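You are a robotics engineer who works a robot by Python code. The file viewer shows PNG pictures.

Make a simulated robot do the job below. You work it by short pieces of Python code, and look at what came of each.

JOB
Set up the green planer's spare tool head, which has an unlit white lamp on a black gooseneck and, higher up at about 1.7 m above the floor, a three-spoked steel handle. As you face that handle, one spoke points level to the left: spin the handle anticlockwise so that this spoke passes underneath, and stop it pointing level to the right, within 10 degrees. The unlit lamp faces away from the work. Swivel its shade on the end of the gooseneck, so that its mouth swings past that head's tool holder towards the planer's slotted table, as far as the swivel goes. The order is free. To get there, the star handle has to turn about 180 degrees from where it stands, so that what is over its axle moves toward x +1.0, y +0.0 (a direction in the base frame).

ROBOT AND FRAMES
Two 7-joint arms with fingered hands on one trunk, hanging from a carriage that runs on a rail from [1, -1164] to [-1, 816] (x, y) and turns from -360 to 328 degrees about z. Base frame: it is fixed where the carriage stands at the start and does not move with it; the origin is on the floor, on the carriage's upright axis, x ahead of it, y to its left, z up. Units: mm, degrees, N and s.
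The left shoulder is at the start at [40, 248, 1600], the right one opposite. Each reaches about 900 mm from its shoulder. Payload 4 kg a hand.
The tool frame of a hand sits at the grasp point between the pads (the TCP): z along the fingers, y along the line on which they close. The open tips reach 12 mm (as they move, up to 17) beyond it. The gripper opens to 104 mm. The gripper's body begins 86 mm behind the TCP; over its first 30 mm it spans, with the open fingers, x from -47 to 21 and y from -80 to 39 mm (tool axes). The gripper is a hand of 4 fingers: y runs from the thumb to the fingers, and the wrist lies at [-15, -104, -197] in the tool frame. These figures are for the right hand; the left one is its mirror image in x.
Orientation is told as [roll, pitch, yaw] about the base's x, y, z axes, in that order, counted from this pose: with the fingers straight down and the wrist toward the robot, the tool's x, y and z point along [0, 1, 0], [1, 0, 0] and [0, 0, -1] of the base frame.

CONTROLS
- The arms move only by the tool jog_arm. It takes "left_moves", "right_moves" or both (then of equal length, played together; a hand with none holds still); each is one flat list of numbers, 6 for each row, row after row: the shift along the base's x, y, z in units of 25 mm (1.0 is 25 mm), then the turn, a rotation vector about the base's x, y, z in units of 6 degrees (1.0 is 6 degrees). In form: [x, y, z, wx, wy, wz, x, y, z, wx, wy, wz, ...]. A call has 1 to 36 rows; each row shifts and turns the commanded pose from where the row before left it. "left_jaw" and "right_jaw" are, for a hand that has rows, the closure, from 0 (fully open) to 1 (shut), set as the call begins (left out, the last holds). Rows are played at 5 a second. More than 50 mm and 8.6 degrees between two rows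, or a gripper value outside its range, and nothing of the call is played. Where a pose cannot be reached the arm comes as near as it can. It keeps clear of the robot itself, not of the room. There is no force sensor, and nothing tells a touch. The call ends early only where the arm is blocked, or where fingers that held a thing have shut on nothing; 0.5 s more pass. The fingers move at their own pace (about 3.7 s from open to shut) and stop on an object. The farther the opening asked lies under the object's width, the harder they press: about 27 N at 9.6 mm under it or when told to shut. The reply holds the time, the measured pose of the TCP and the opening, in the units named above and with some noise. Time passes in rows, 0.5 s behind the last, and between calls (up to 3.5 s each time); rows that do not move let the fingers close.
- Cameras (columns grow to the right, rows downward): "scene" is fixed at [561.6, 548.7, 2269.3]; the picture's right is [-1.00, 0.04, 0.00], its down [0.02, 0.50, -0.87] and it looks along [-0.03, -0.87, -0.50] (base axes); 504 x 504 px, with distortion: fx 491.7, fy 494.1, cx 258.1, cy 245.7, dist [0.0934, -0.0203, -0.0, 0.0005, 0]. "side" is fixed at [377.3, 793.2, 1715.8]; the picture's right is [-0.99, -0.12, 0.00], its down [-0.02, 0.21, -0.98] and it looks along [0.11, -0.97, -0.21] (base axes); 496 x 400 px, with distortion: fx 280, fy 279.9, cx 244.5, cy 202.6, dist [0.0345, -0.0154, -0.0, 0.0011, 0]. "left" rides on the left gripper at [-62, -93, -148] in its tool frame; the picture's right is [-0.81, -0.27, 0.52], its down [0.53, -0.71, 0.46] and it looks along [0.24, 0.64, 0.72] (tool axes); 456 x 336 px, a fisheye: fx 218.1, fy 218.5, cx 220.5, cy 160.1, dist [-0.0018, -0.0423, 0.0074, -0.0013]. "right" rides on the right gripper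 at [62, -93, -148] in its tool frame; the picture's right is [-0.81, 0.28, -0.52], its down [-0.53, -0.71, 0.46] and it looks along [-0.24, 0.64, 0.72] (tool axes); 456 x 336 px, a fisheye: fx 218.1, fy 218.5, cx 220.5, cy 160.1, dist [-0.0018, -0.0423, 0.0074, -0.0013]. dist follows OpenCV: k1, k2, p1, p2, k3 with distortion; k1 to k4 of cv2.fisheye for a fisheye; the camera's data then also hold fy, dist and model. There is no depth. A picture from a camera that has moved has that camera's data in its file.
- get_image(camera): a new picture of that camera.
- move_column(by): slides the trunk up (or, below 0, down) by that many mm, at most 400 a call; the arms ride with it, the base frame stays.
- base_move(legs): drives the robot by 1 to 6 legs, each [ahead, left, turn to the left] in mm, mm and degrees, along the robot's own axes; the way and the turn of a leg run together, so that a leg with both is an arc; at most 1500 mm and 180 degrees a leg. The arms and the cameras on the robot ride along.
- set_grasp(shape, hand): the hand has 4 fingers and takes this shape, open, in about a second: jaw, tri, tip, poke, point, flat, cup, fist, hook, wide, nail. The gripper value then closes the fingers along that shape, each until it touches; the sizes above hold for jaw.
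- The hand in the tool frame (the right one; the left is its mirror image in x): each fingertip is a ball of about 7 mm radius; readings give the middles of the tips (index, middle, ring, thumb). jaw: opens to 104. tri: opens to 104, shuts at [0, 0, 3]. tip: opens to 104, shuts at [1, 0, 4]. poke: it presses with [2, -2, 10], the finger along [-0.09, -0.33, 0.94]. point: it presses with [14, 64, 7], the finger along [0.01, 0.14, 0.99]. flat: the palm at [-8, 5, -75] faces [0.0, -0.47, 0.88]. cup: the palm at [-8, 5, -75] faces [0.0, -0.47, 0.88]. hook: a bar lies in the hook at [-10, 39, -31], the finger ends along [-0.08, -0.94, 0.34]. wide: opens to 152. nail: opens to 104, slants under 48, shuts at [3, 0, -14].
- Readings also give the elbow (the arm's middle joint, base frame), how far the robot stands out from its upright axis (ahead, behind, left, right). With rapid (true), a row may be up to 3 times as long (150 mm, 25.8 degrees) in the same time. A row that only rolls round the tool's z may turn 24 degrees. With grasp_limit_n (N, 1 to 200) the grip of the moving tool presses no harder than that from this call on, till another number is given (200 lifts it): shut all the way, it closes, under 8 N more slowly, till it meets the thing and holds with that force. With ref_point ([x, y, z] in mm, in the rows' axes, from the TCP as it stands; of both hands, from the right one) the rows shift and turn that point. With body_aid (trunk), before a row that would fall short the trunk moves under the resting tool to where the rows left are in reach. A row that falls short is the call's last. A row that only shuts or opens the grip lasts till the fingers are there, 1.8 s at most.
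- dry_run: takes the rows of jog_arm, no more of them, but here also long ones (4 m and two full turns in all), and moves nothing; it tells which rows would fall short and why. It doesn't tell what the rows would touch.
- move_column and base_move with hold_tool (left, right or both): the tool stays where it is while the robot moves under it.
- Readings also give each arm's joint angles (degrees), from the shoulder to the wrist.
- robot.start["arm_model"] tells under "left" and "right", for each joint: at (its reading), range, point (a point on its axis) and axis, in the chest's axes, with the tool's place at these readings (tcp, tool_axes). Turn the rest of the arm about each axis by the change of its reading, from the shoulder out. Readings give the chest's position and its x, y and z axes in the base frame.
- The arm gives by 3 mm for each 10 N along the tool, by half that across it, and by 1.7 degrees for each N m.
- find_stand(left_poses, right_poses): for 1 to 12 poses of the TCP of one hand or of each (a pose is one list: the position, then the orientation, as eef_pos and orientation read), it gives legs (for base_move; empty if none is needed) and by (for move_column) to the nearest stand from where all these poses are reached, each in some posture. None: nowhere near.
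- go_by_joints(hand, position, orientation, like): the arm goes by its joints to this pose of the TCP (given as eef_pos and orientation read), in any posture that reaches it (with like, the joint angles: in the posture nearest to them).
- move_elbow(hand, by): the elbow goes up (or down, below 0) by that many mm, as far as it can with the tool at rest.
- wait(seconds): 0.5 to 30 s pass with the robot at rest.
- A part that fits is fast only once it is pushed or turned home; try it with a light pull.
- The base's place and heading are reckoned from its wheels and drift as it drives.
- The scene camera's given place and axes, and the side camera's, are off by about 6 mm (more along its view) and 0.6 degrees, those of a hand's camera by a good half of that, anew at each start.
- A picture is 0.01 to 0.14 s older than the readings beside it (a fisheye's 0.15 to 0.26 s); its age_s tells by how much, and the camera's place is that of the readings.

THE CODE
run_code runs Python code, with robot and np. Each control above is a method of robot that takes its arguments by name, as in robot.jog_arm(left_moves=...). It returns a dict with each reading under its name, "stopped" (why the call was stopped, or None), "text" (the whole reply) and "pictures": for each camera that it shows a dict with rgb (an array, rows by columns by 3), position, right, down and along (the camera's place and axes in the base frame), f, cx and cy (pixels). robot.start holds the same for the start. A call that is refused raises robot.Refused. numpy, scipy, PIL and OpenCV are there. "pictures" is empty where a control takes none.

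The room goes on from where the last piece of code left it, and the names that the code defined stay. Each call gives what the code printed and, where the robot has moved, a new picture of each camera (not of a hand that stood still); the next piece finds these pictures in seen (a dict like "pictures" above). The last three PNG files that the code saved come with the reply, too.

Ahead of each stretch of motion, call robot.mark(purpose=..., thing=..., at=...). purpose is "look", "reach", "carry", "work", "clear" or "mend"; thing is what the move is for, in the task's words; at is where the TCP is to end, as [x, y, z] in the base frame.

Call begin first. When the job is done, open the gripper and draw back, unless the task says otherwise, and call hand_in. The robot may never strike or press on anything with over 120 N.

Request:
begin()

```text
The code runs in /workdir/runs/start0.
t: 0.0
left_eef_pos: [386.5, -39.2, 980.5]
left_orientation: [0.0, -0.1, 0.0]
left_grip_width: 103.7
left_shape: jaw
left_fingertips: [[-6.4, 57.8, 3.0], [11.3, 59.3, 3.6], [28.3, 60.5, -0.1], [0.2, -59.5, 1.8]]
left_joint angles: [17.3, 10.6, -73.4, 79.9, -17.6, -65.1, 80.6]
left_elbow: [142.9, 278.3, 1293.8]
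right_eef_pos: [301.1, -454.2, 981.3]
right_orientation: [0.0, 0.0, 0.1]
right_grip_width: 103.8
right_shape: jaw
right_fingertips: [[5.7, 58.7, 2.2], [-10.5, 59.3, 4.8], [-28.4, 58.1, -0.5], [-0.2, -58.6, 1.9]]
right_joint angles: [-37.4, 51.8, -7.8, 95.4, 17.3, -15.6, 35.3]
right_elbow: [-57.6, -502.9, 1420.3]
trunk travel left (down, up): [-722.0, 41.0]
robot x, y, heading: [-3.4, -0.5, -0.1]
stands out: [463.0, 139.0, 353.0, 575.0]
chest position: [-1.2, -0.7, 1600.1]
chest axes: [[1.0, 0.0, 0.0], [0.0, 1.0, 0.0], [0.0, 0.0, 1.0]]
at 0 s; pictures: scene, right, left, side
```

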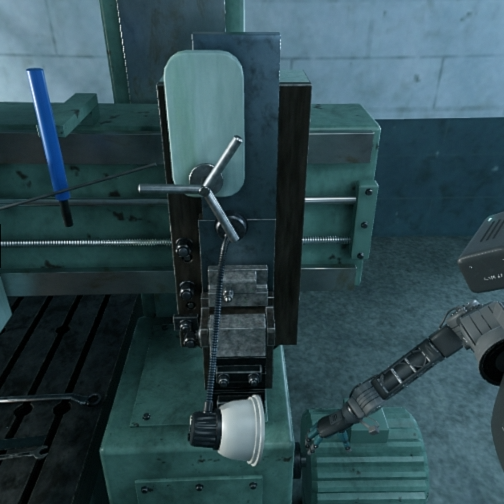

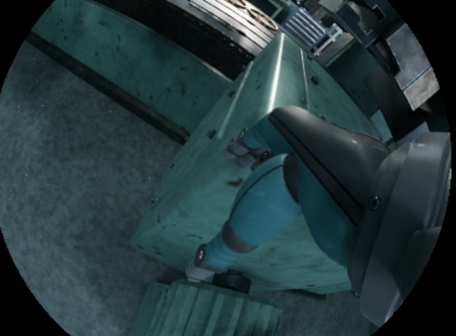

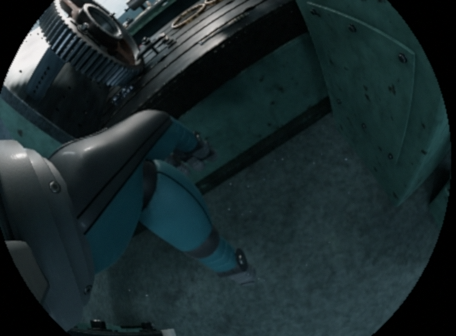

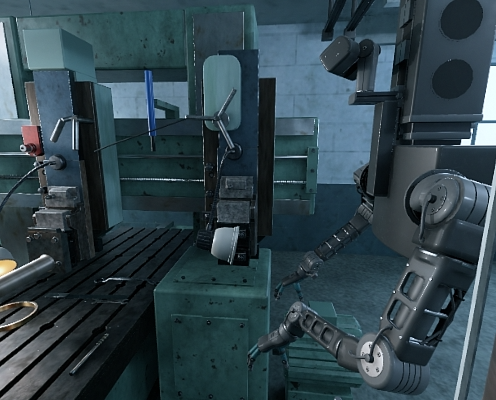

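```python
import cv2, json
from PIL import Image
S=robot.start
print(S.keys())
print(json.dumps(S['arm_model'],default=str))
for k,p in S['pictures'].items():
    print(k,{a:(b if a!='rgb' else b.shape) for a,b in p.items()})
def crop(p,box,sc,name):
    im=Image.fromarray(p['rgb'] if isinstance(p,dict) else p).crop(box)
    im=im.resize((int(im.width*sc),int(im.height*sc)),Image.BICUBIC); im.save(name)
P0=S['pictures']
crop(P0['scene'],(120,110,300,290),6,'a.png')
crop(P0['scene'],(150,320,330,500),6,'b.png')
crop(P0['side'],(150,60,310,290),5,'c.png')
```

```text
dict_keys(['stopped', 'text', 't', 'left_eef_pos', 'left_orientation', 'left_grip_width', 'left_shape', 'left_fingertips', 'left_joint angles', 'left_elbow', 'right_eef_pos', 'right_orientation', 'right_grip_width', 'right_shape', 'right_fingertips', 'right_joint angles', 'right_elbow', 'trunk travel left (down, up)', 'robot x, y, heading', 'stands out', 'chest position', 'chest axes', 'pictures', 'arm_model'])
{"left": {"at": [17.26, 10.6, -73.36, 79.86, -17.59, -65.11, 80.59], "range": [[-66.0, 170.0], [-23.0, 147.0], [-147.0, 147.0], [2.0, 144.0], [-164.0, 164.0], [-115.0, 115.0], [-172.0, 172.0]], "point": [[40.0, 176.5, 0.0], [40.0, 248.3, 0.0], [68.4, 266.2, -91.4], [144.6, 279.0, -307.1], [193.5, 189.0, -362.9], [282.5, -24.9, -422.0], [315.5, -24.8, -466.0]], "axis": [[0.0, -1.0, 0.0], [0.955, 0.0, 0.2967], [-0.2916, -0.1839, 0.9387], [-0.8994, -0.2814, -0.3345], [-0.3719, 0.8947, 0.2473], [-0.7879, -0.1634, -0.5937], [-0.6018, -0.0006, 0.7987]], "slides": [false, false, false, false, false, false, false], "tcp": [386.9, -39.7, -619.3], "tool_axes": [[-0.0002, 1.0, 0.0006], [1.0, 0.0002, -0.0001], [-0.0001, 0.0006, -1.0]]}, "right": {"at": [-37.39, 51.77, -7.79, 95.37, 17.27, -15.61, 35.27], "range":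 [[-66.0, 170.0], [-23.0, 147.0], [-147.0, 147.0], [2.0, 144.0], [-164.0, 164.0], [-115.0, 115.0], [-172.0, 172.0]], "point": [[40.0, -176.5, 0.0], [40.0, -248.3, 0.0], [3.4, -324.7, -47.8], [-59.7, -500.6, -180.6], [15.8, -506.8, -269.3], [196.1, -469.2, -421.6], [229.2, -469.2, -465.6]], "axis": [[0.0, -1.0, 0.0], [-0.7945, 0.0, 0.6072], [-0.3757, -0.7856, -0.4916], [0.5803, -0.6131, 0.5361], [0.7545, 0.1569, -0.6372], [0.4631, -0.8153, 0.3476], [0.6016, 0.0011, -0.7988]], "slides": [false, false, false, false, false, false, false], "tcp": [300.5, -454.1, -618.9], "tool_axes": [[-0.0022, 1.0, -0.0002], [1.0, 0.0022, -0.0003], [-0.0003, -0.0002, -1.0]]}}
scene {'position': array([ 561.6,  548.7, 2269.3]), 'right': array([-0.9994,  0.0356,  0.    ]), 'down': array([ 0.0177,  0.497 , -0.8676]), 'along': array([-0.0309, -0.867 , -0.4973]), 'f': 491.7, 'cx': 258.1, 'cy': 245.7, 'fy': 494.1, 'dist': array([ 0.0934, -0.0203, -0.    ,  0.0005,  0.    ]), 'model': 'radial', 'age_s': 0.031, 'rgb': (504, 504, 3)}
right {'position': array([ 206.7, -391.3, 1127.3]), 'right': array([ 0.2772, -0.8094,  0.5177]), 'down': array([-0.7123, -0.5348, -0.4546]), 'along': array([ 0.6448, -0.2428, -0.7248]), 'f': 218.1, 'cx': 220.5, 'cy': 160.1, 'fy': 218.5, 'dist': array([-0.0018, -0.0423,  0.0074, -0.0013]), 'model': 'fisheye', 'age_s': 0.206, 'rgb': (336, 456, 3)}
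left {'position': array([ 292.9, -101.1, 1129. ]), 'right': array([-0.2744, -0.8102, -0.5179]), 'down': array([-0.7133,  0.5327, -0.4554]), 'along': array([ 0.6448,  0.2445, -0.7242]), 'f': 218.1, 'cx': 220.5, 'cy': 160.1, 'fy': 218.5, 'dist': array([-0.0018, -0.0423,  0.0074, -0.0013]), 'model': 'fisheye', 'age_s': 0.198, 'rgb': (336, 456, 3)}
side {'position': array([ 377.3,  793.2, 1715.8]), 'right': array([-0.9934, -0.115 ,  0.    ]), 'down': array([-0.0238,  0.2056, -0.9783]), 'along': array([ 0.1125, -0.9719, -0.207 ]), 'f': 280.0, 'cx': 244.5, 'cy': 202.6, 'fy': 279.9, 'dist': array([ 0.0345, -0.0154, -0.    ,  0.0011,  0.    ]), 'model': 'radial', 'age_s': 0.048, 'rgb': (400, 496, 3)}
at 0 s; pictures: a.png, b.png, c.png
```

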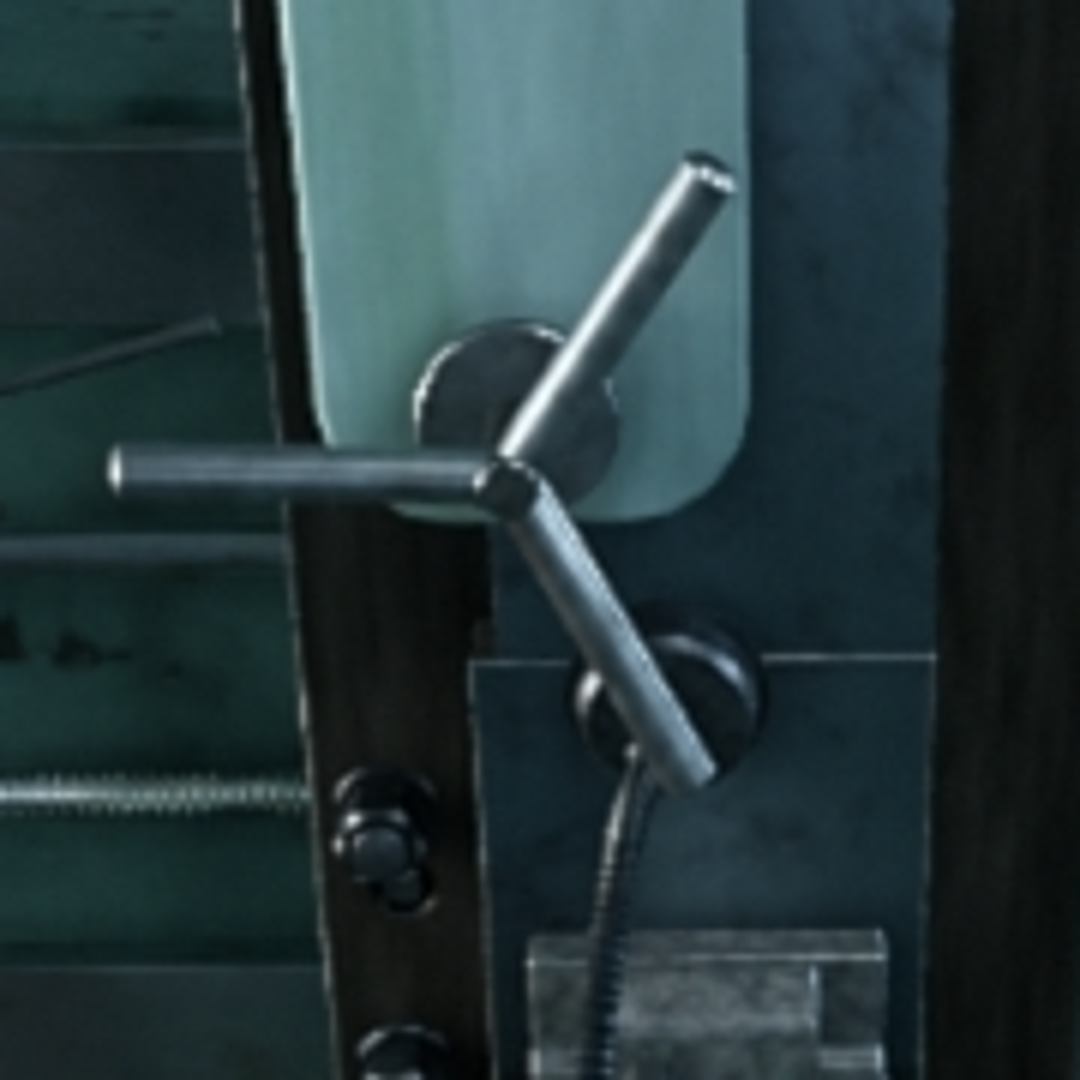

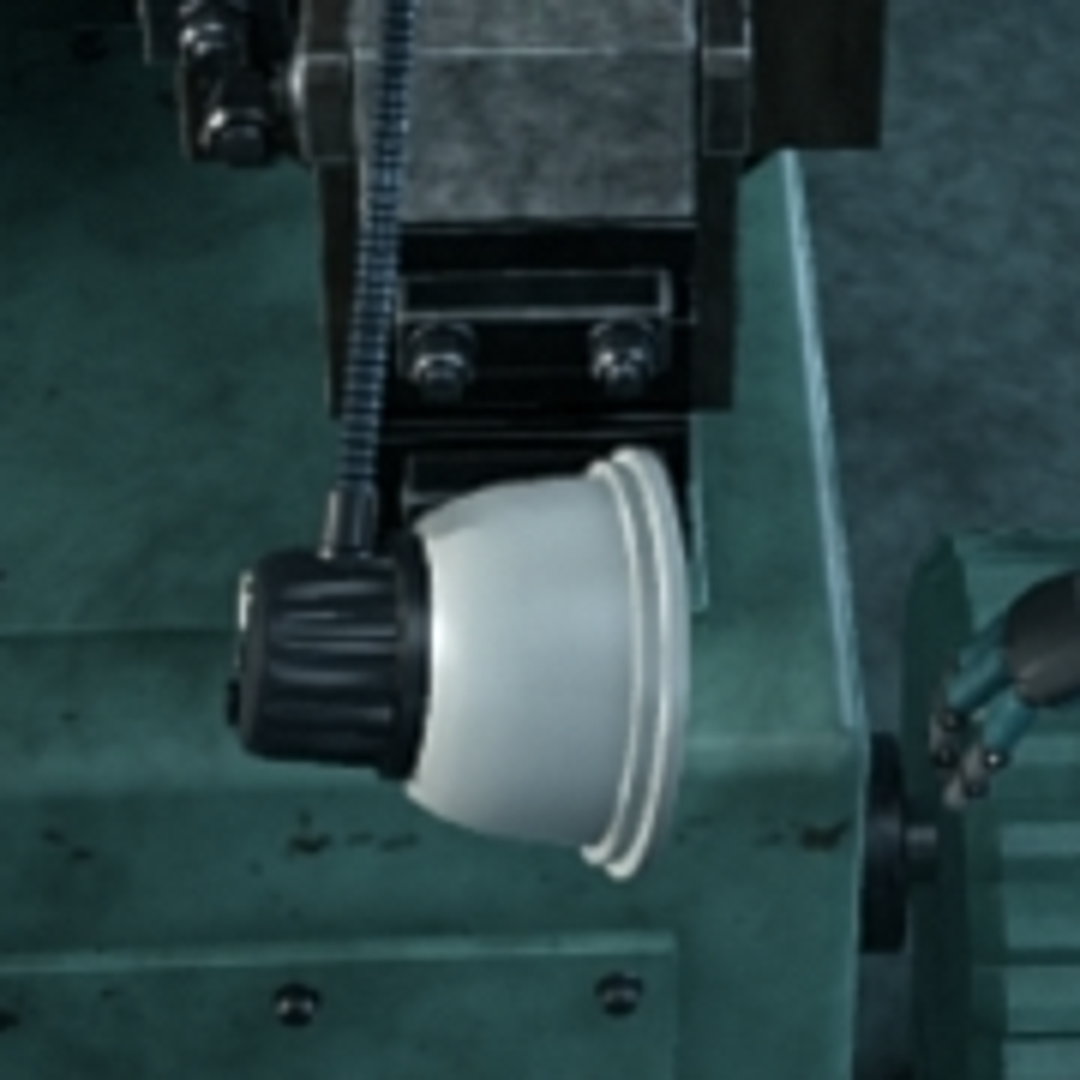

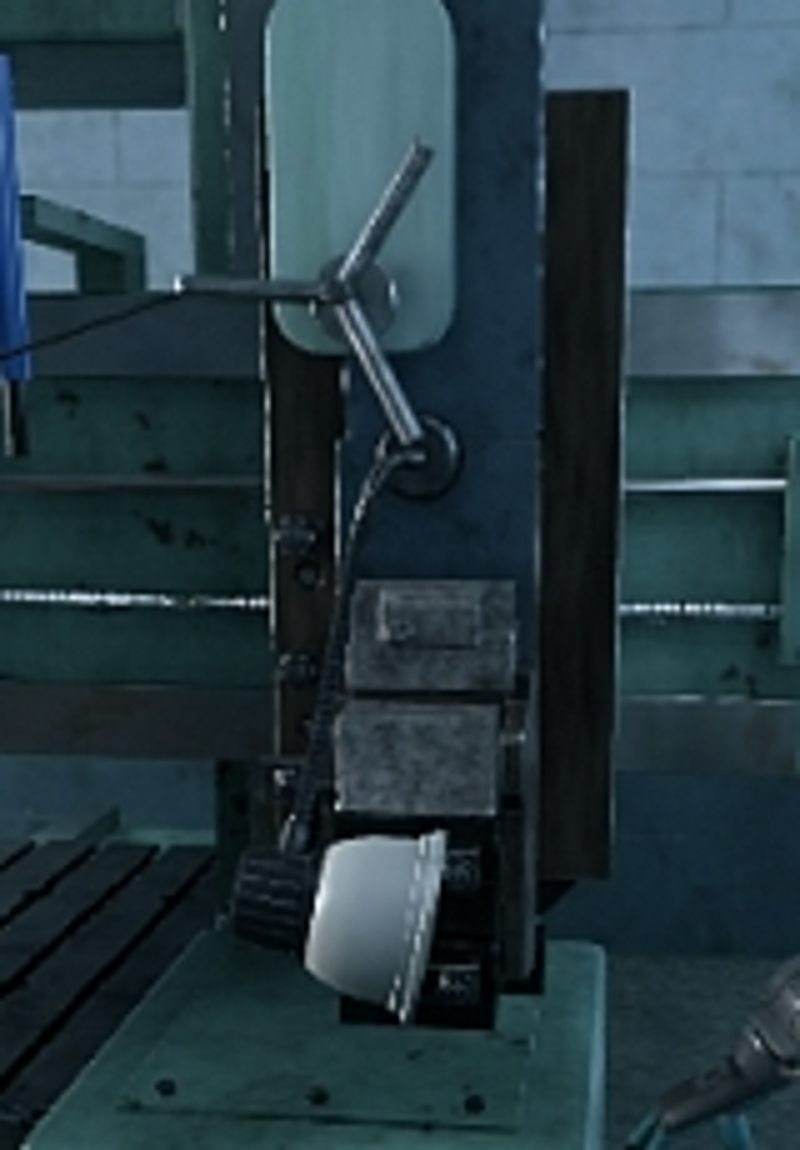

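```python
def Kof(p): return np.array([[p['f'],0,p['cx']],[0,p.get('fy',p['f']),p['cy']],[0,0,1.]])
def Rof(p):
    R=np.array([p['right'],p['down'],p['along']],float)
    u,s,vt=np.linalg.svd(R); return u@vt
def ray(p,uv):
    pts=np.array(uv,float).reshape(-1,1,2)
    if p.get('model')=='fisheye': n=cv2.fisheye.undistortPoints(pts,Kof(p),np.array(p['dist'],float).reshape(4,1))
    else: n=cv2.undistortPoints(pts,Kof(p),np.array(p['dist'],float))
    d=np.r_[n.ravel(),1]@Rof(p); return np.array(p['position'],float),d/np.linalg.norm(d)
def proj(p,X):
    X=np.atleast_2d(np.array(X,float)); c=(X-p['position'])@Rof(p).T
    if p.get('model')=='fisheye':
        r=np.hypot(c[:,0],c[:,1]); th=np.arctan2(r,c[:,2]); k=p['dist']
        td=th*(1+k[0]*th**2+k[1]*th**4+k[2]*th**6+k[3]*th**8)
        return np.c_[p['cx']+p['f']*td*c[:,0]/np.maximum(r,1e-9),p['cy']+p['fy']*td*c[:,1]/np.maximum(r,1e-9)]
    return cv2.projectPoints(c,np.zeros(3),np.zeros(3),Kof(p),np.array(p['dist'],float))[0].reshape(-1,2)
def tri(obs):
    A=np.zeros((3,3));b=np.zeros(3);rs=[]
    for p,uv in obs:
        o,d=ray(p,uv);M=np.eye(3)-np.outer(d,d);A+=M;b+=M@o;rs.append((o,M))
    X=np.linalg.solve(A,b)
    return X.round(1),[round(float(np.linalg.norm(M@(X-o))),1) for o,M in rs]
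def unc(box,sc,uv): return (box[0]+(uv[0]+.5)/sc-.5, box[1]+(uv[1]+.5)/sc-.5)
A=lambda *uv:unc((120,110),6,uv);B=lambda *uv:unc((150,320),6,uv);C=lambda *uv:unc((150,60),5,uv)
sc,sd=P0['scene'],P0['side']
pairs={'hub':(A(506,490),C(334,291)),'left':(A(112,470),C(178,285)),'up':(A(712,168),C(424,145)),'low':(A(695,782),C(413,443)),'disc':(A(517,420),C(354,300)),
'neckbase':(A(668,705),C(419,455)),'ferrule_top':(B(353,487),C(299,818)),'ferrule_bot':(B(347,555),C(294,852)),'backcap':(B(240,655),C(236,893)),'rim':(B(645,662),C(424,926))}
for k,(a,b) in pairs.items(): print(k,tri([(sc,a),(sd,b)]))
def avg(cam,n=8):
    ims=[robot.get_image(camera=cam)['pictures'][cam] for i in range(n)]
    p=dict(ims[-1]); p['rgb']=np.mean([i['rgb'].astype(float) for i in ims],0).round().astype(np.uint8); return p
r=robot.get_image(camera='scene'); print(r['text'])
```

```text
hub (array([ 647.6, -472.4, 1825.6]), [1.0, 1.0])
left (array([ 792.3, -480. , 1832.3]), [0.2, 0.2])
up (array([ 567.8, -478. , 1945. ]), [0.5, 0.5])
low (array([ 580.2, -482.8, 1694.4]), [0.9, 0.9])
disc (array([ 646.3, -546.8, 1823.5]), [0.5, 0.5])
neckbase (array([ 590.9, -575.8, 1681. ]), [0.8, 0.8])
ferrule_top (array([ 643.4, -261.6, 1402.8]), [2.8, 2.8])
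ferrule_bot (array([ 646.2, -252.7, 1377.1]), [3.0, 3.0])
backcap (array([ 687.8, -232.8, 1348.3]), [1.8, 1.8])
rim (array([ 536.6, -242.4, 1324.2]), [0.8, 0.8])
taken
at 0 s; pictures: none, as the robot has not moved
```

```python
sc=avg('scene',12); sd=avg('side',12)
def gam(p,g=0.6):
    return (255*(p['rgb']/255.)**g).astype(np.uint8)
crop(gam(sd),(0,0,496,400),2.5,'a.png')
crop(gam(sc),(0,0,504,504),2.2,'b.png')
crop(gam(sd),(180,200,270,290),12,'c.png')
print(robot.get_image(camera='scene')['text'])
```

```text
taken
at 0 s; pictures: a.png, b.png, c.png
```

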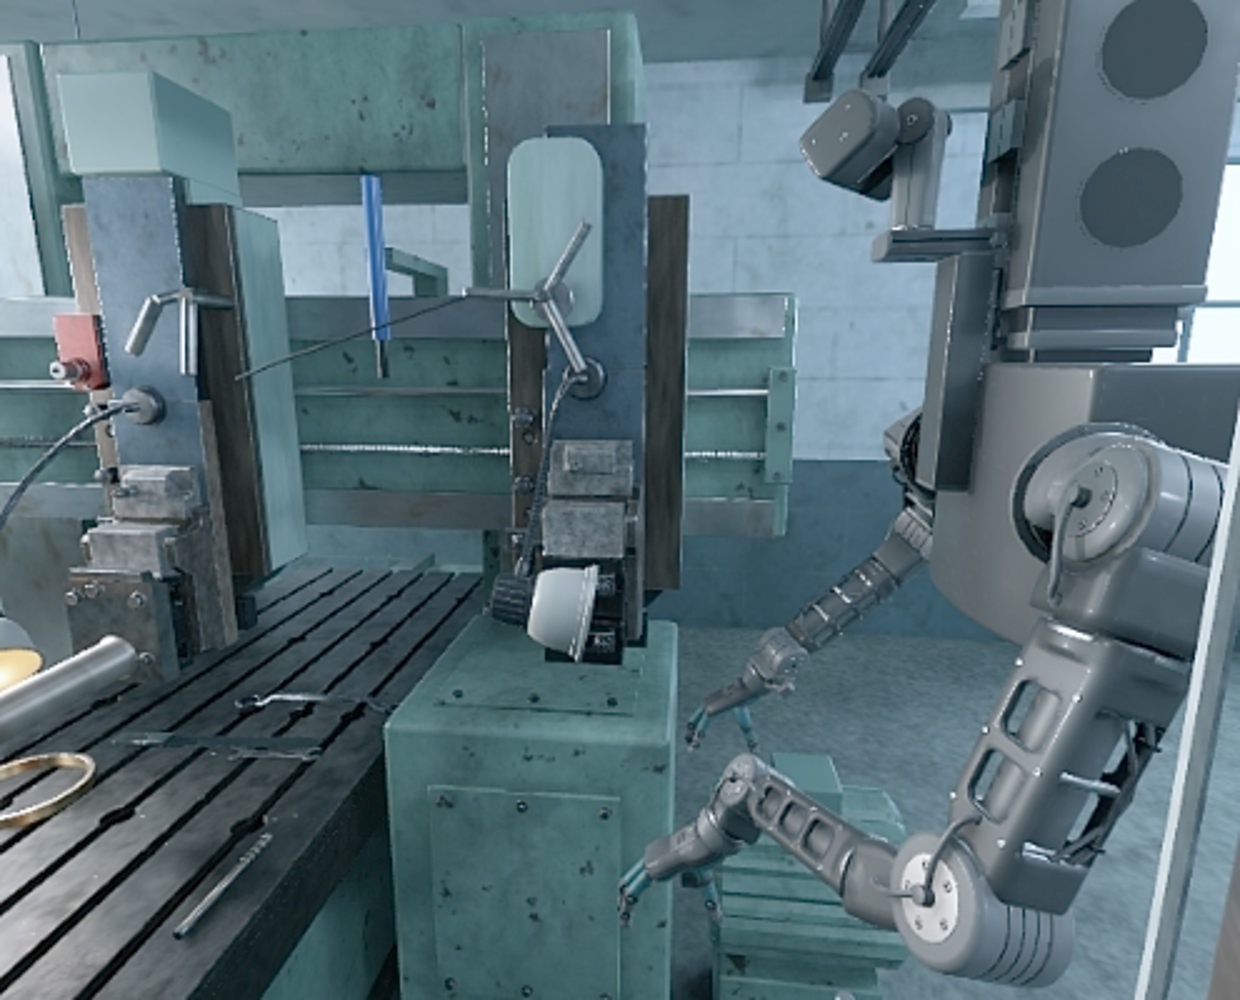

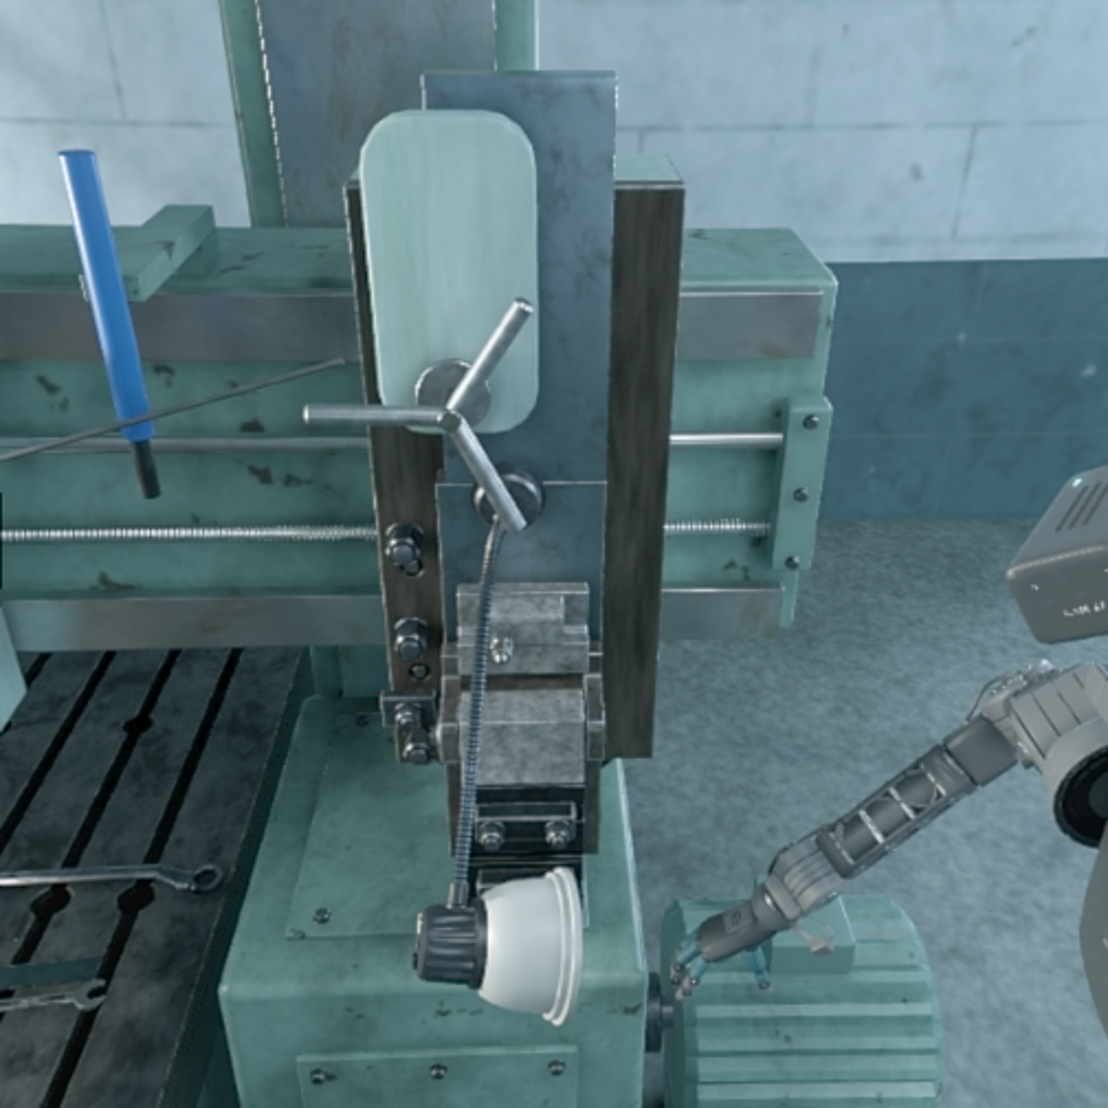

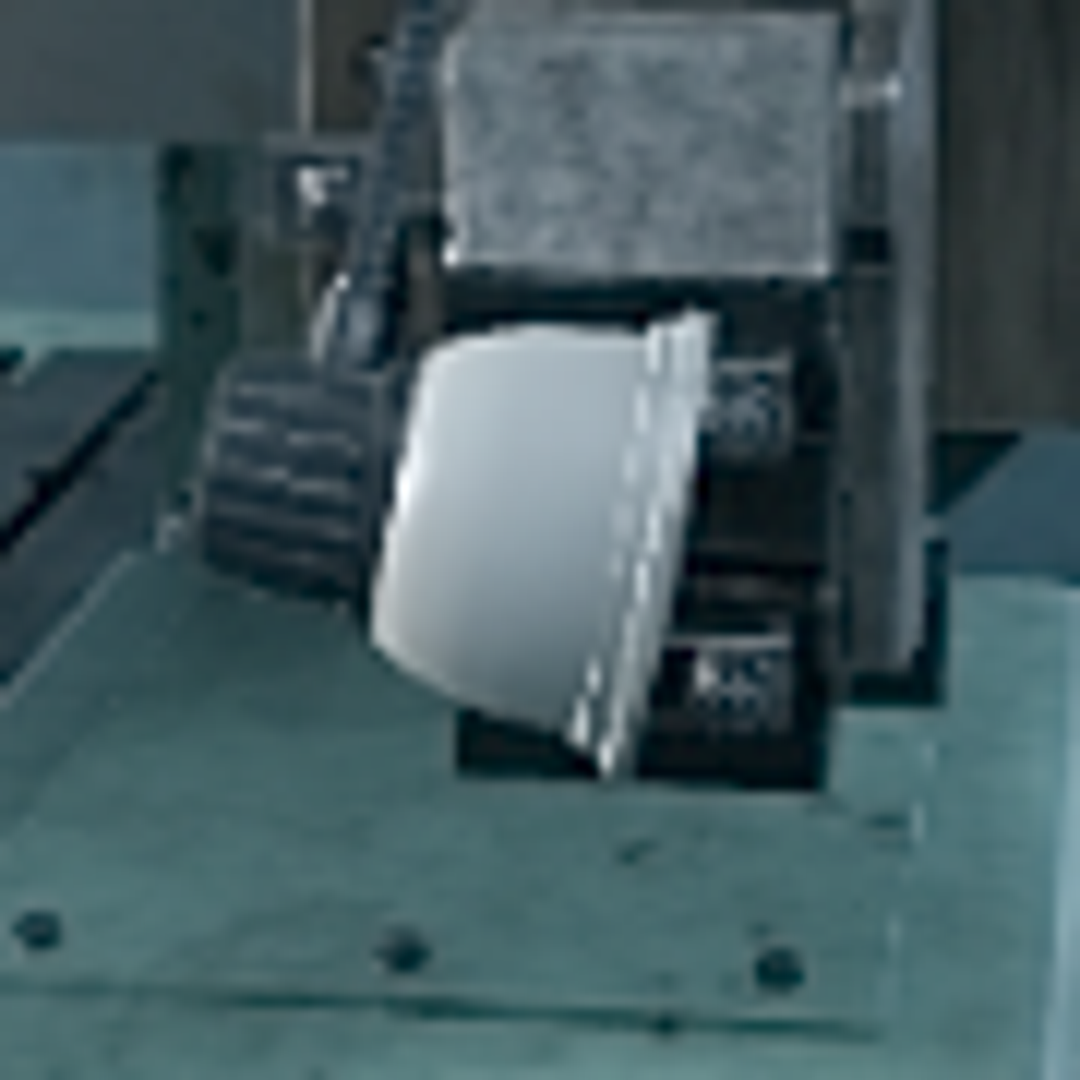

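```python
crop(gam(sc,0.5),(175,380,275,480),11,'a.png')
crop(gam(sc,0.55),(90,250,340,504),4.4,'b.png')
crop(gam(sd,0.55),(140,130,370,400),4.4,'c.png')
```

```text
at 0 s; pictures: a.png, b.png, c.png
```

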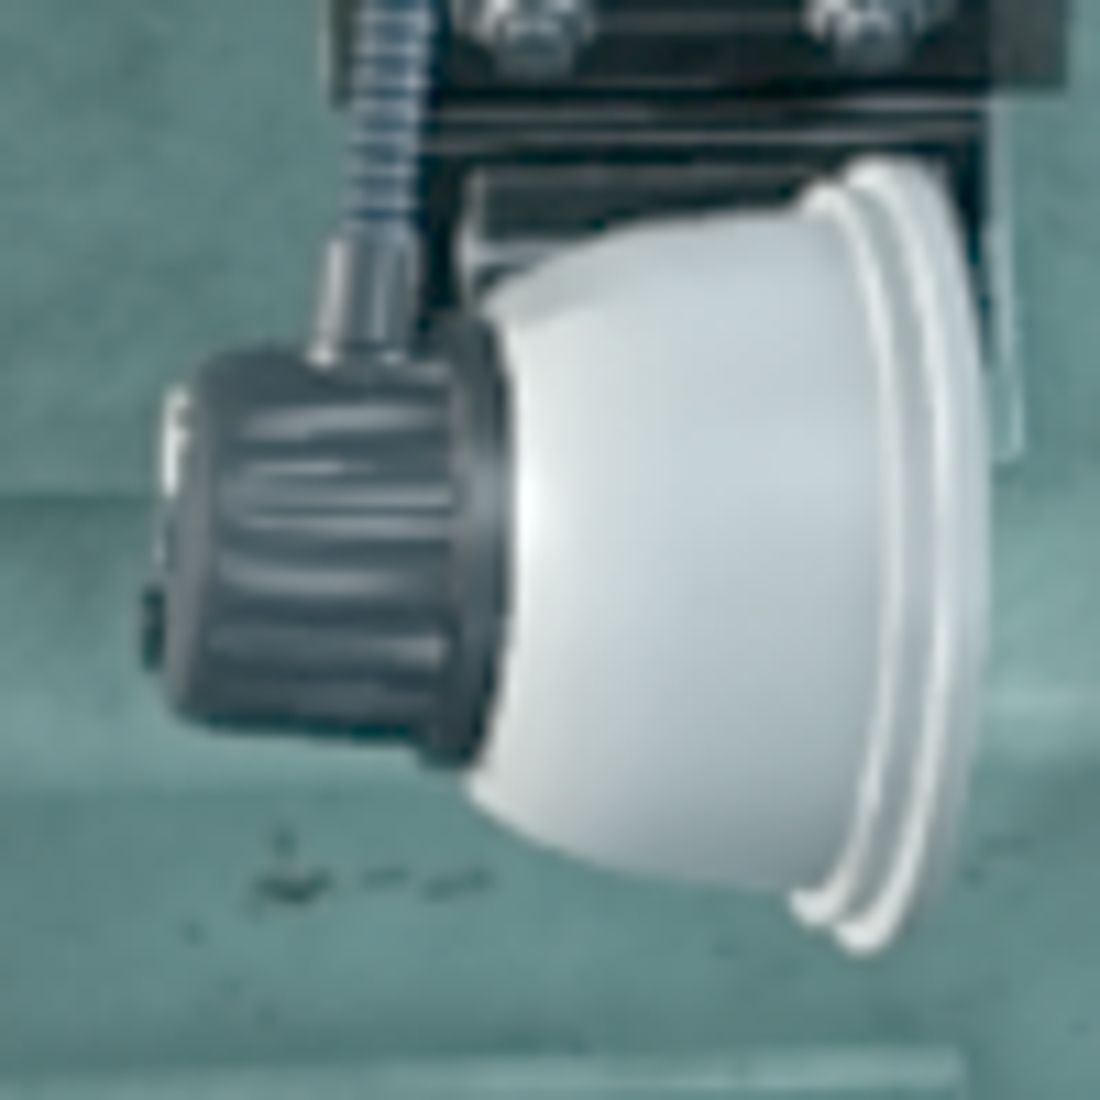

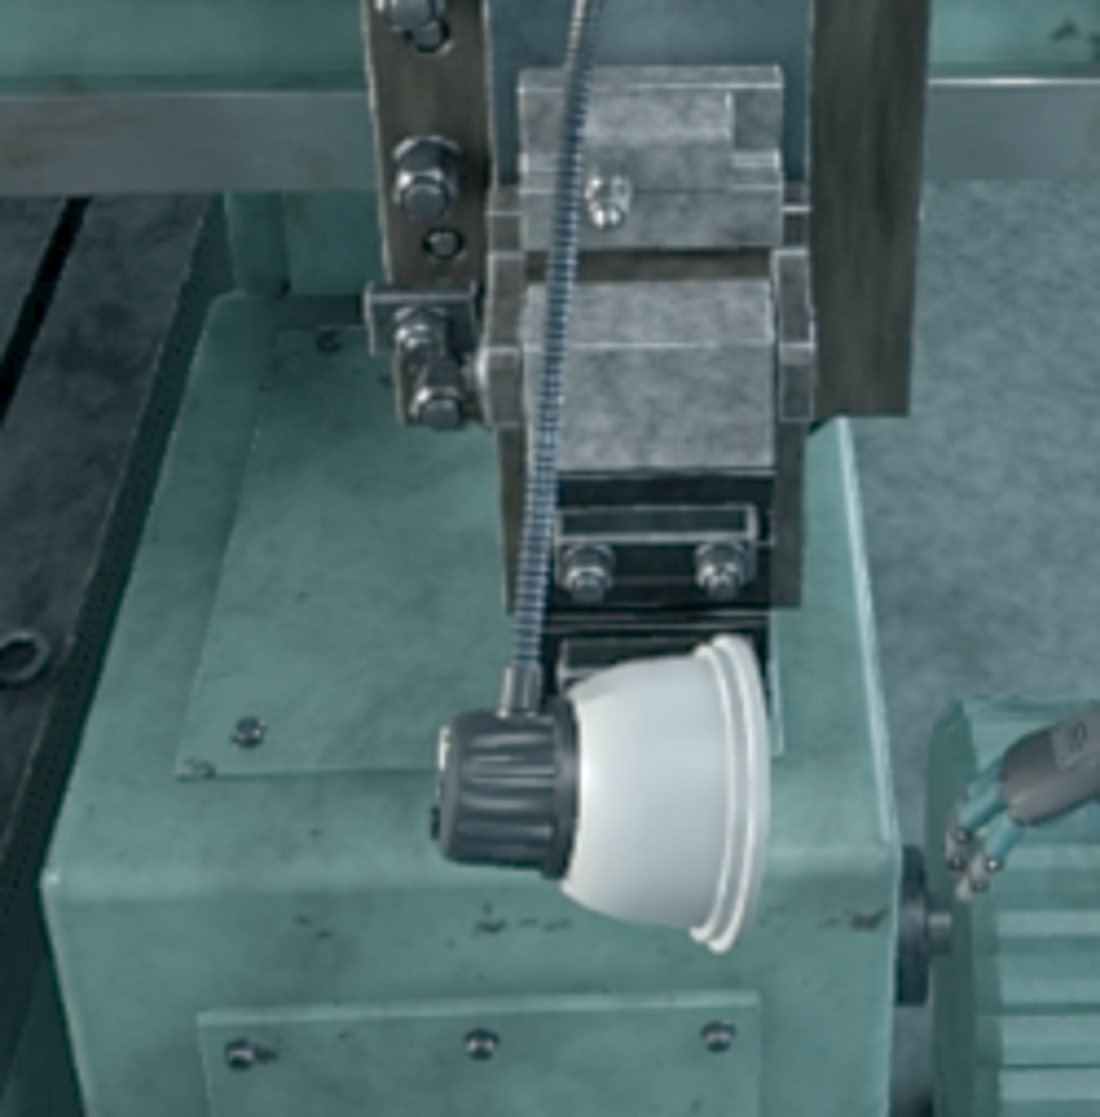

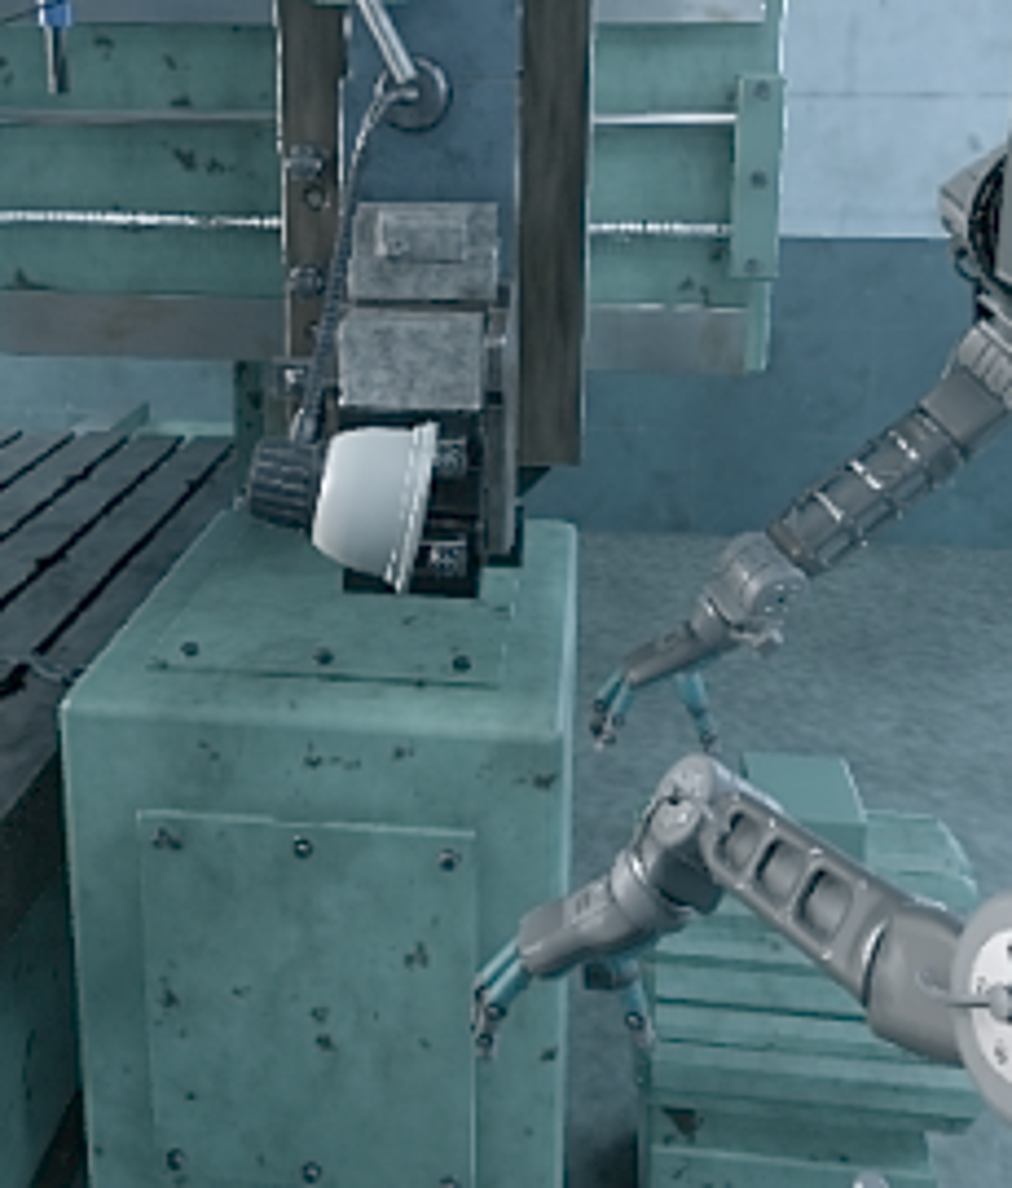

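```python
l0=avg('left',6); r0=avg('right',6)
crop(gam(l0,0.55),(0,0,456,336),2.8,'a.png')
crop(gam(r0,0.55),(0,0,456,336),2.8,'b.png')
crop(gam(sd,0.6),(400,150,496,400),4.4,'c.png')
```

```text
at 0 s; pictures: a.png, b.png, c.png
```

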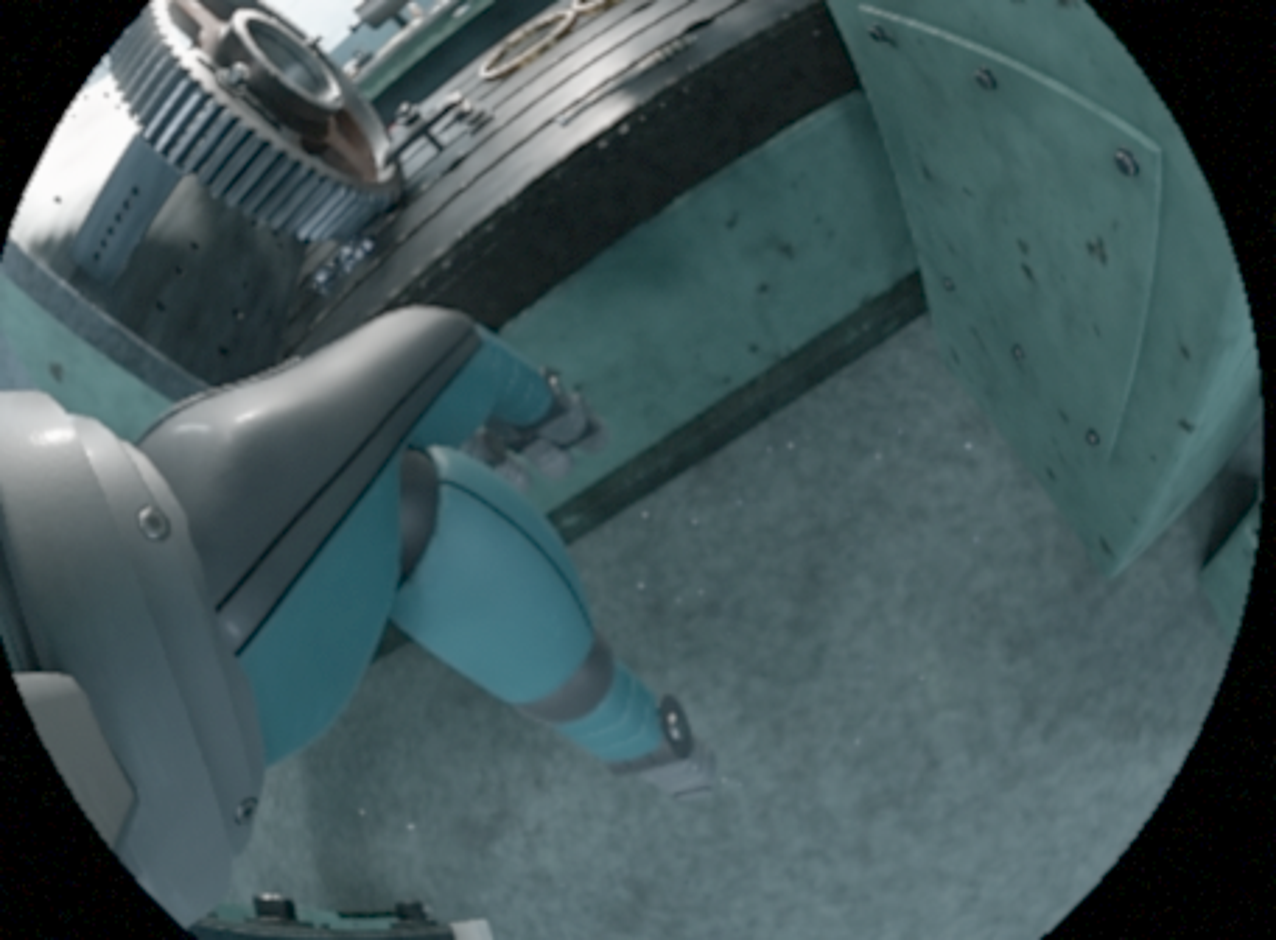

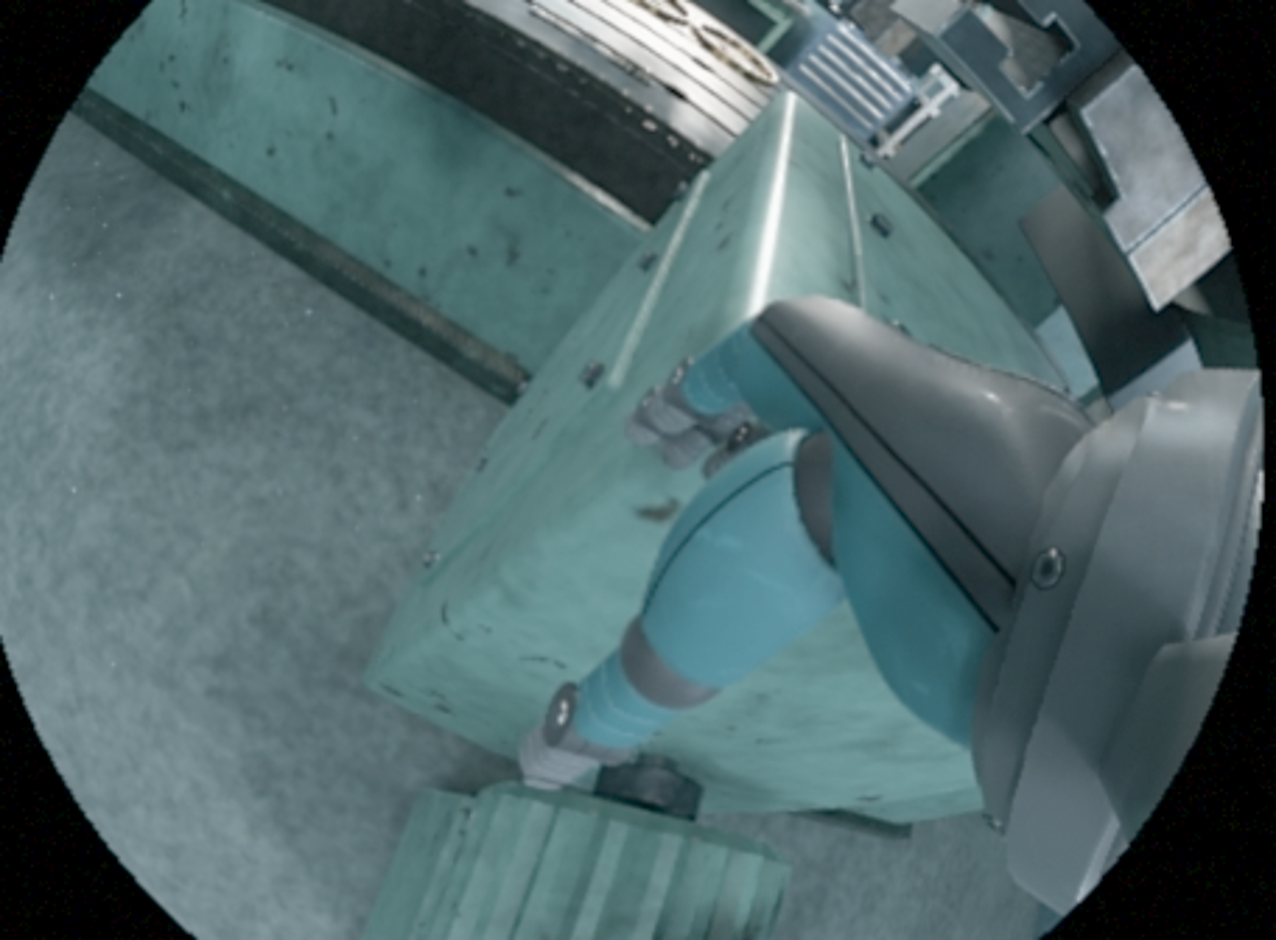

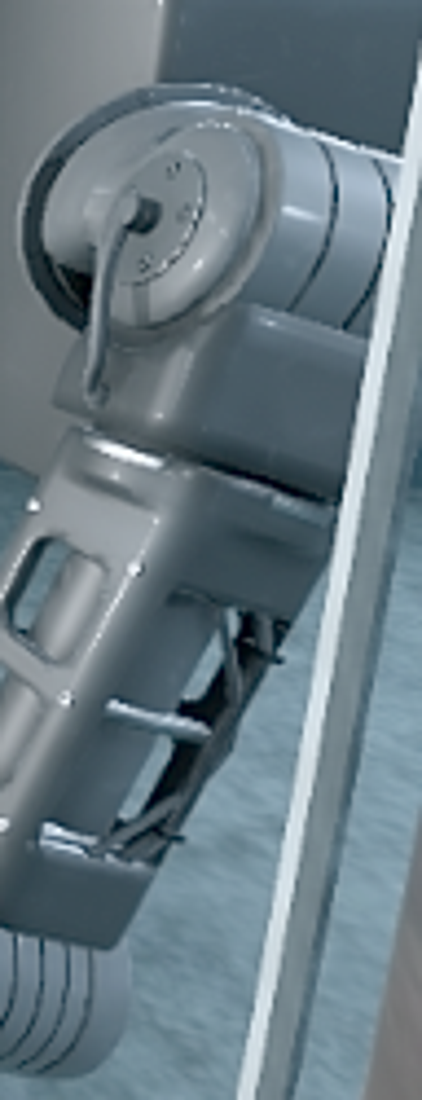

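```python
B=lambda *uv:unc((90,250),4.4,uv);C=lambda *uv:unc((140,130),4.4,uv);H=lambda *uv:unc((0,0),2.8,uv)
obs={'bolt1':[(sc,B(241,1054)),(sd,C(163,837)),(l0,H(881,34)),(r0,H(684,188))],
'bolt2':[(sc,B(481,1045)),(sd,C(302,848)),(l0,H(985,78)),(r0,H(647,262))],
'bolt3':[(sc,B(718,1037)),(sd,C(448,860)),(l0,H(1127,162)),(r0,H(592,374))],
'topbolt':[(sc,B(248,731)),(sd,C(190,649))],
'cabFL':[(sc,B(50,880)),(sd,C(66,708)),(r0,H(788,93))],
'cabFR':[(sc,B(893,855)),(sd,C(568,735))],
'blockTL':[(sc,B(524,348)),(sd,C(340,322))],'blockTR':[(sc,B(773,342)),(sd,C(481,323))],
'blockBR':[(sc,B(772,467)),(sd,C(479,408))],
'upblockTR':[(sc,B(780,85)),(sd,C(497,204))],
'nutR':[(sc,B(722,580)),(sd,C(446,458))],
}
for k,o in obs.items(): print(k,tri(o), tri(o[:2]), tri(o[2:]) if len(o)>3 else '')
for uv in [(275,905),(410,912),(480,925),(200,925)]:
    o,d=ray(l0,H(*uv)); print([ (o+d*(z-o[2])/d[2]).round() for z in (0,300,600)])
# right cam tool holder
for uv in [(1027,130),(1160,312)]:
    o,d=ray(r0,H(*uv)); print([ (o+d*(x-o[0])/d[0]).round() for x in (480,500,520)])
# gooseneck
ns=[B(585,10),B(575,110),B(566,220),B(556,330),B(547,440),B(537,550),B(528,655)]
for uv in ns:
    o,d=ray(sc,uv)
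    pts=np.array([o+d*t for t in np.arange(1050,1350,2.)]); q=proj(sd,pts)
    cs=np.array([C(383,102),C(365,135),C(352,190),C(340,260),C(326,335),C(311,410)])
    e=q[:,0]-np.interp(q[:,1],cs[:,1],cs[:,0]); i=np.argmin(abs(e)); print(pts[i].round(),e[i].round(2),e[max(i-10,0)].round(2))
```

```text
bolt1 (array([ 878.5, -457.8,  819.4]), [5.5, 2.9, 6.1, 5.5]) (array([ 881.9, -464.6,  814.8]), [3.5, 3.5]) (array([ 858.3, -450.4,  827.5]), [2.7, 2.7])
bolt2 (array([ 710.1, -460.2,  814.5]), [3.8, 2.6, 3.3, 5.8]) (array([ 711.8, -461.1,  816.3]), [2.0, 2.0]) (array([ 697.5, -454.2,  820.4]), [1.6, 1.6])
bolt3 (array([ 537.5, -461.1,  813.3]), [5.2, 2.0, 6.5, 5.6]) (array([ 540.6, -461.7,  814.1]), [2.2, 2.2]) (array([ 524.8, -453.8,  823. ]), [0.5, 0.5])
topbolt (array([ 883.3, -593.8,  989.9]), [1.4, 1.4]) (array([ 883.3, -593.8,  989.9]), [1.4, 1.4]) 
cabFL (array([1000.3, -485. ,  968.7]), [5.8, 5.9, 2.5]) (array([1009.7, -507.1,  949.9]), [1.5, 1.5]) 
cabFR (array([ 410.5, -494.2,  960.1]), [6.5, 6.5]) (array([ 410.5, -494.2,  960.1]), [6.5, 6.5]) 
blockTL (array([ 653.5, -463.2, 1443.9]), [0.9, 0.9]) (array([ 653.5, -463.2, 1443.9]), [0.9, 0.9]) 
blockTR (array([ 504.4, -460.6, 1446.6]), [2.6, 2.6]) (array([ 504.4, -460.6, 1446.6]), [2.6, 2.6]) 
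blockBR (array([ 505.2, -453.3, 1356.5]), [2.2, 2.2]) (array([ 505.2, -453.3, 1356.5]), [2.2, 2.2]) 
upblockTR (array([ 496.6, -563.8, 1559.8]), [1.8, 1.8]) (array([ 496.6, -563.8, 1559.8]), [1.8, 1.8]) 
nutR (array([ 535.6, -403.1, 1316.2]), [3.9, 3.9]) (array([ 535.6, -403.1, 1316.2]), [3.9, 3.9]) 
[array([ 379., 2111.,    0.]), array([ 356., 1523.,  300.]), array([333., 935., 600.])]
[array([ 336., 1286.,    0.]), array([324., 918., 300.]), array([313., 549., 600.])]
[array([ 277., 1031.,    0.]), array([282., 730., 300.]), array([286., 430., 600.])]
[array([ 230., 3108.,    0.]), array([ 246., 2255.,  300.]), array([ 263., 1403.,  600.])]
[array([ 480., -508., 1144.]), array([ 500., -517., 1145.]), array([ 520., -526., 1147.])]
[array([ 480., -640., 1154.]), array([ 500., -659., 1156.]), array([ 520., -677., 1158.])]
[ 611. -478. 1665.] -0.04 -1.64
[ 616. -420. 1638.] -0.04 -1.46
[ 621. -386. 1591.] 0.04 -1.09
[ 628. -363. 1536.] -0.0 -0.99
[ 634. -337. 1484.] 0.01 -1.01
[ 640. -311. 1433.] 0.01 -1.05
[ 647. -299. 1369.] -0.0 -0.54
at 0 s; pictures: none, as the robot has not moved
```

```python
A=lambda *uv:np.array(unc((175,380),11,uv));C=lambda *uv:np.array(unc((180,200),12,uv))
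for k,(a1,a2,c1,c2) in {'back':(A(205,360),A(180,715),C(235,352),C(195,560)),'shade0':(A(485,295),A(470,795),C(432,347),C(372,640)),'rim':(A(885,157),A(865,955),C(700,310),C(612,780)),'fer_top':(A(328,238),A(420,240),C(335,280),C(400,292)),'fer_bot':(A(310,350),A(415,356),C(315,355),C(385,368))}.items():
    X,e=tri([(sc,(a1+a2)/2),(sd,(c1+c2)/2)])
    w=[np.linalg.norm(ray(p,u)[1]-ray(p,v)[1])*np.linalg.norm(X-p['position']) for p,u,v in((sc,a1,a2),(sd,c1,c2))]
    print(k,X,e,np.round(w))
from scipy.spatial.transform import Rotation as Rot
from scipy.optimize import least_squares
AM=S['arm_model']
R0=np.array([[0,1,0],[1,0,0],[0,0,-1.]]).T
def ori2R(o): return Rot.from_euler('xyz',o,degrees=True).as_matrix()@R0
def R2ori(R): return Rot.from_matrix(R@R0.T).as_euler('xyz',degrees=True)
def rv(ax,deg):
    ax=np.array(ax,float); ax=ax/np.linalg.norm(ax); t=np.radians(deg)
    K=np.array([[0,-ax[2],ax[1]],[ax[2],0,-ax[0]],[-ax[1],ax[0],0]]); return np.eye(3)+np.sin(t)*K+(1-np.cos(t))*K@K
def fk(hand,q):
    m=AM[hand]; R=np.eye(3); t=np.zeros(3); pts=[];axs=[]
    for i in range(7):
        p=np.array(m['point'][i]);a=np.array(m['axis'][i])
        pts.append(R@p+t);axs.append(R@a)
        Ri=rv(a,q[i]-m['at'][i]); t=t+R@(p-Ri@p); R=R@Ri
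    return R@np.array(m['tcp'])+t,R@np.array(m['tool_axes']).T,np.array(pts),np.array(axs)
for h in('left','right'):
    p,R,pts,axs=fk(h,AM[h]['at']); print(h,((pts-p)@R).round(),(axs[6]@R).round(3))
    p,R,pts,axs=fk(h,np.zeros(7)); print(p.round(),R.round(2),pts.round(),axs.round(2))
```

```text
back [ 682.7 -229.1 1352.8] [0.7, 0.7] [67. 69.]
shade0 [ 623.8 -236.9 1339.1] [2.1, 2.1] [95. 97.]
rim [ 540.7 -245.7 1321.4] [2.1, 2.1] [154. 155.]
fer_top [ 641.8 -261.6 1401.8] [4.2, 4.2] [19. 22.]
fer_bot [ 645.5 -253.1 1378.3] [3.4, 3.4] [22. 24.]
left [[ 217. -347. -619.]
 [ 288. -347. -619.]
 [ 306. -318. -528.]
 [ 319. -242. -312.]
 [ 229. -193. -256.]
 [  15. -104. -197.]
 [  15.  -71. -153.]] [-0.    -0.602 -0.799]
[   5.  233. -896.] [[ 0.   0.8 -0.6]
 [ 1.  -0.   0. ]
 [-0.  -0.6 -0.8]] [[  40.  176.    0.]
 [  40.  248.    0.]
 [  40.  248.  -97.]
 [  71.  248. -324.]
 [  40.  248. -437.]
 [  40.  248. -676.]
 [  40.  248. -731.]] [[ 0. -1.  0.]
 [ 1.  0. -0.]
 [ 0.  0.  1.]
 [-0. -1.  0.]
 [ 0.  0.  1.]
 [-0. -1.  0.]
 [ 0.  0.  1.]]
right [[ 278. -260. -619.]
 [ 206. -260. -619.]
 [ 130. -297. -571.]
 [ -46. -360. -438.]
 [ -52. -285. -350.]
 [ -15. -104. -197.]
 [ -15.  -71. -153.]] [-0.     0.602  0.799]
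[   5. -233. -896.] [[ 0.   0.8 -0.6]
 [ 1.  -0.   0. ]
 [-0.  -0.6 -0.8]] [[  40. -176.    0.]
 [  40. -248.    0.]
 [  40. -248.  -97.]
 [  71. -248. -324.]
 [  40. -248. -437.]
 [  40. -248. -676.]
 [  40. -248. -731.]] [[ 0. -1.  0.]
 [-1.  0. -0.]
 [ 0. -0. -1.]
 [-0. -1.  0.]
 [-0. -0. -1.]
 [ 0. -1.  0.]
 [-0. -0. -1.]]
at 0 s; pictures: none, as the robot has not moved
```

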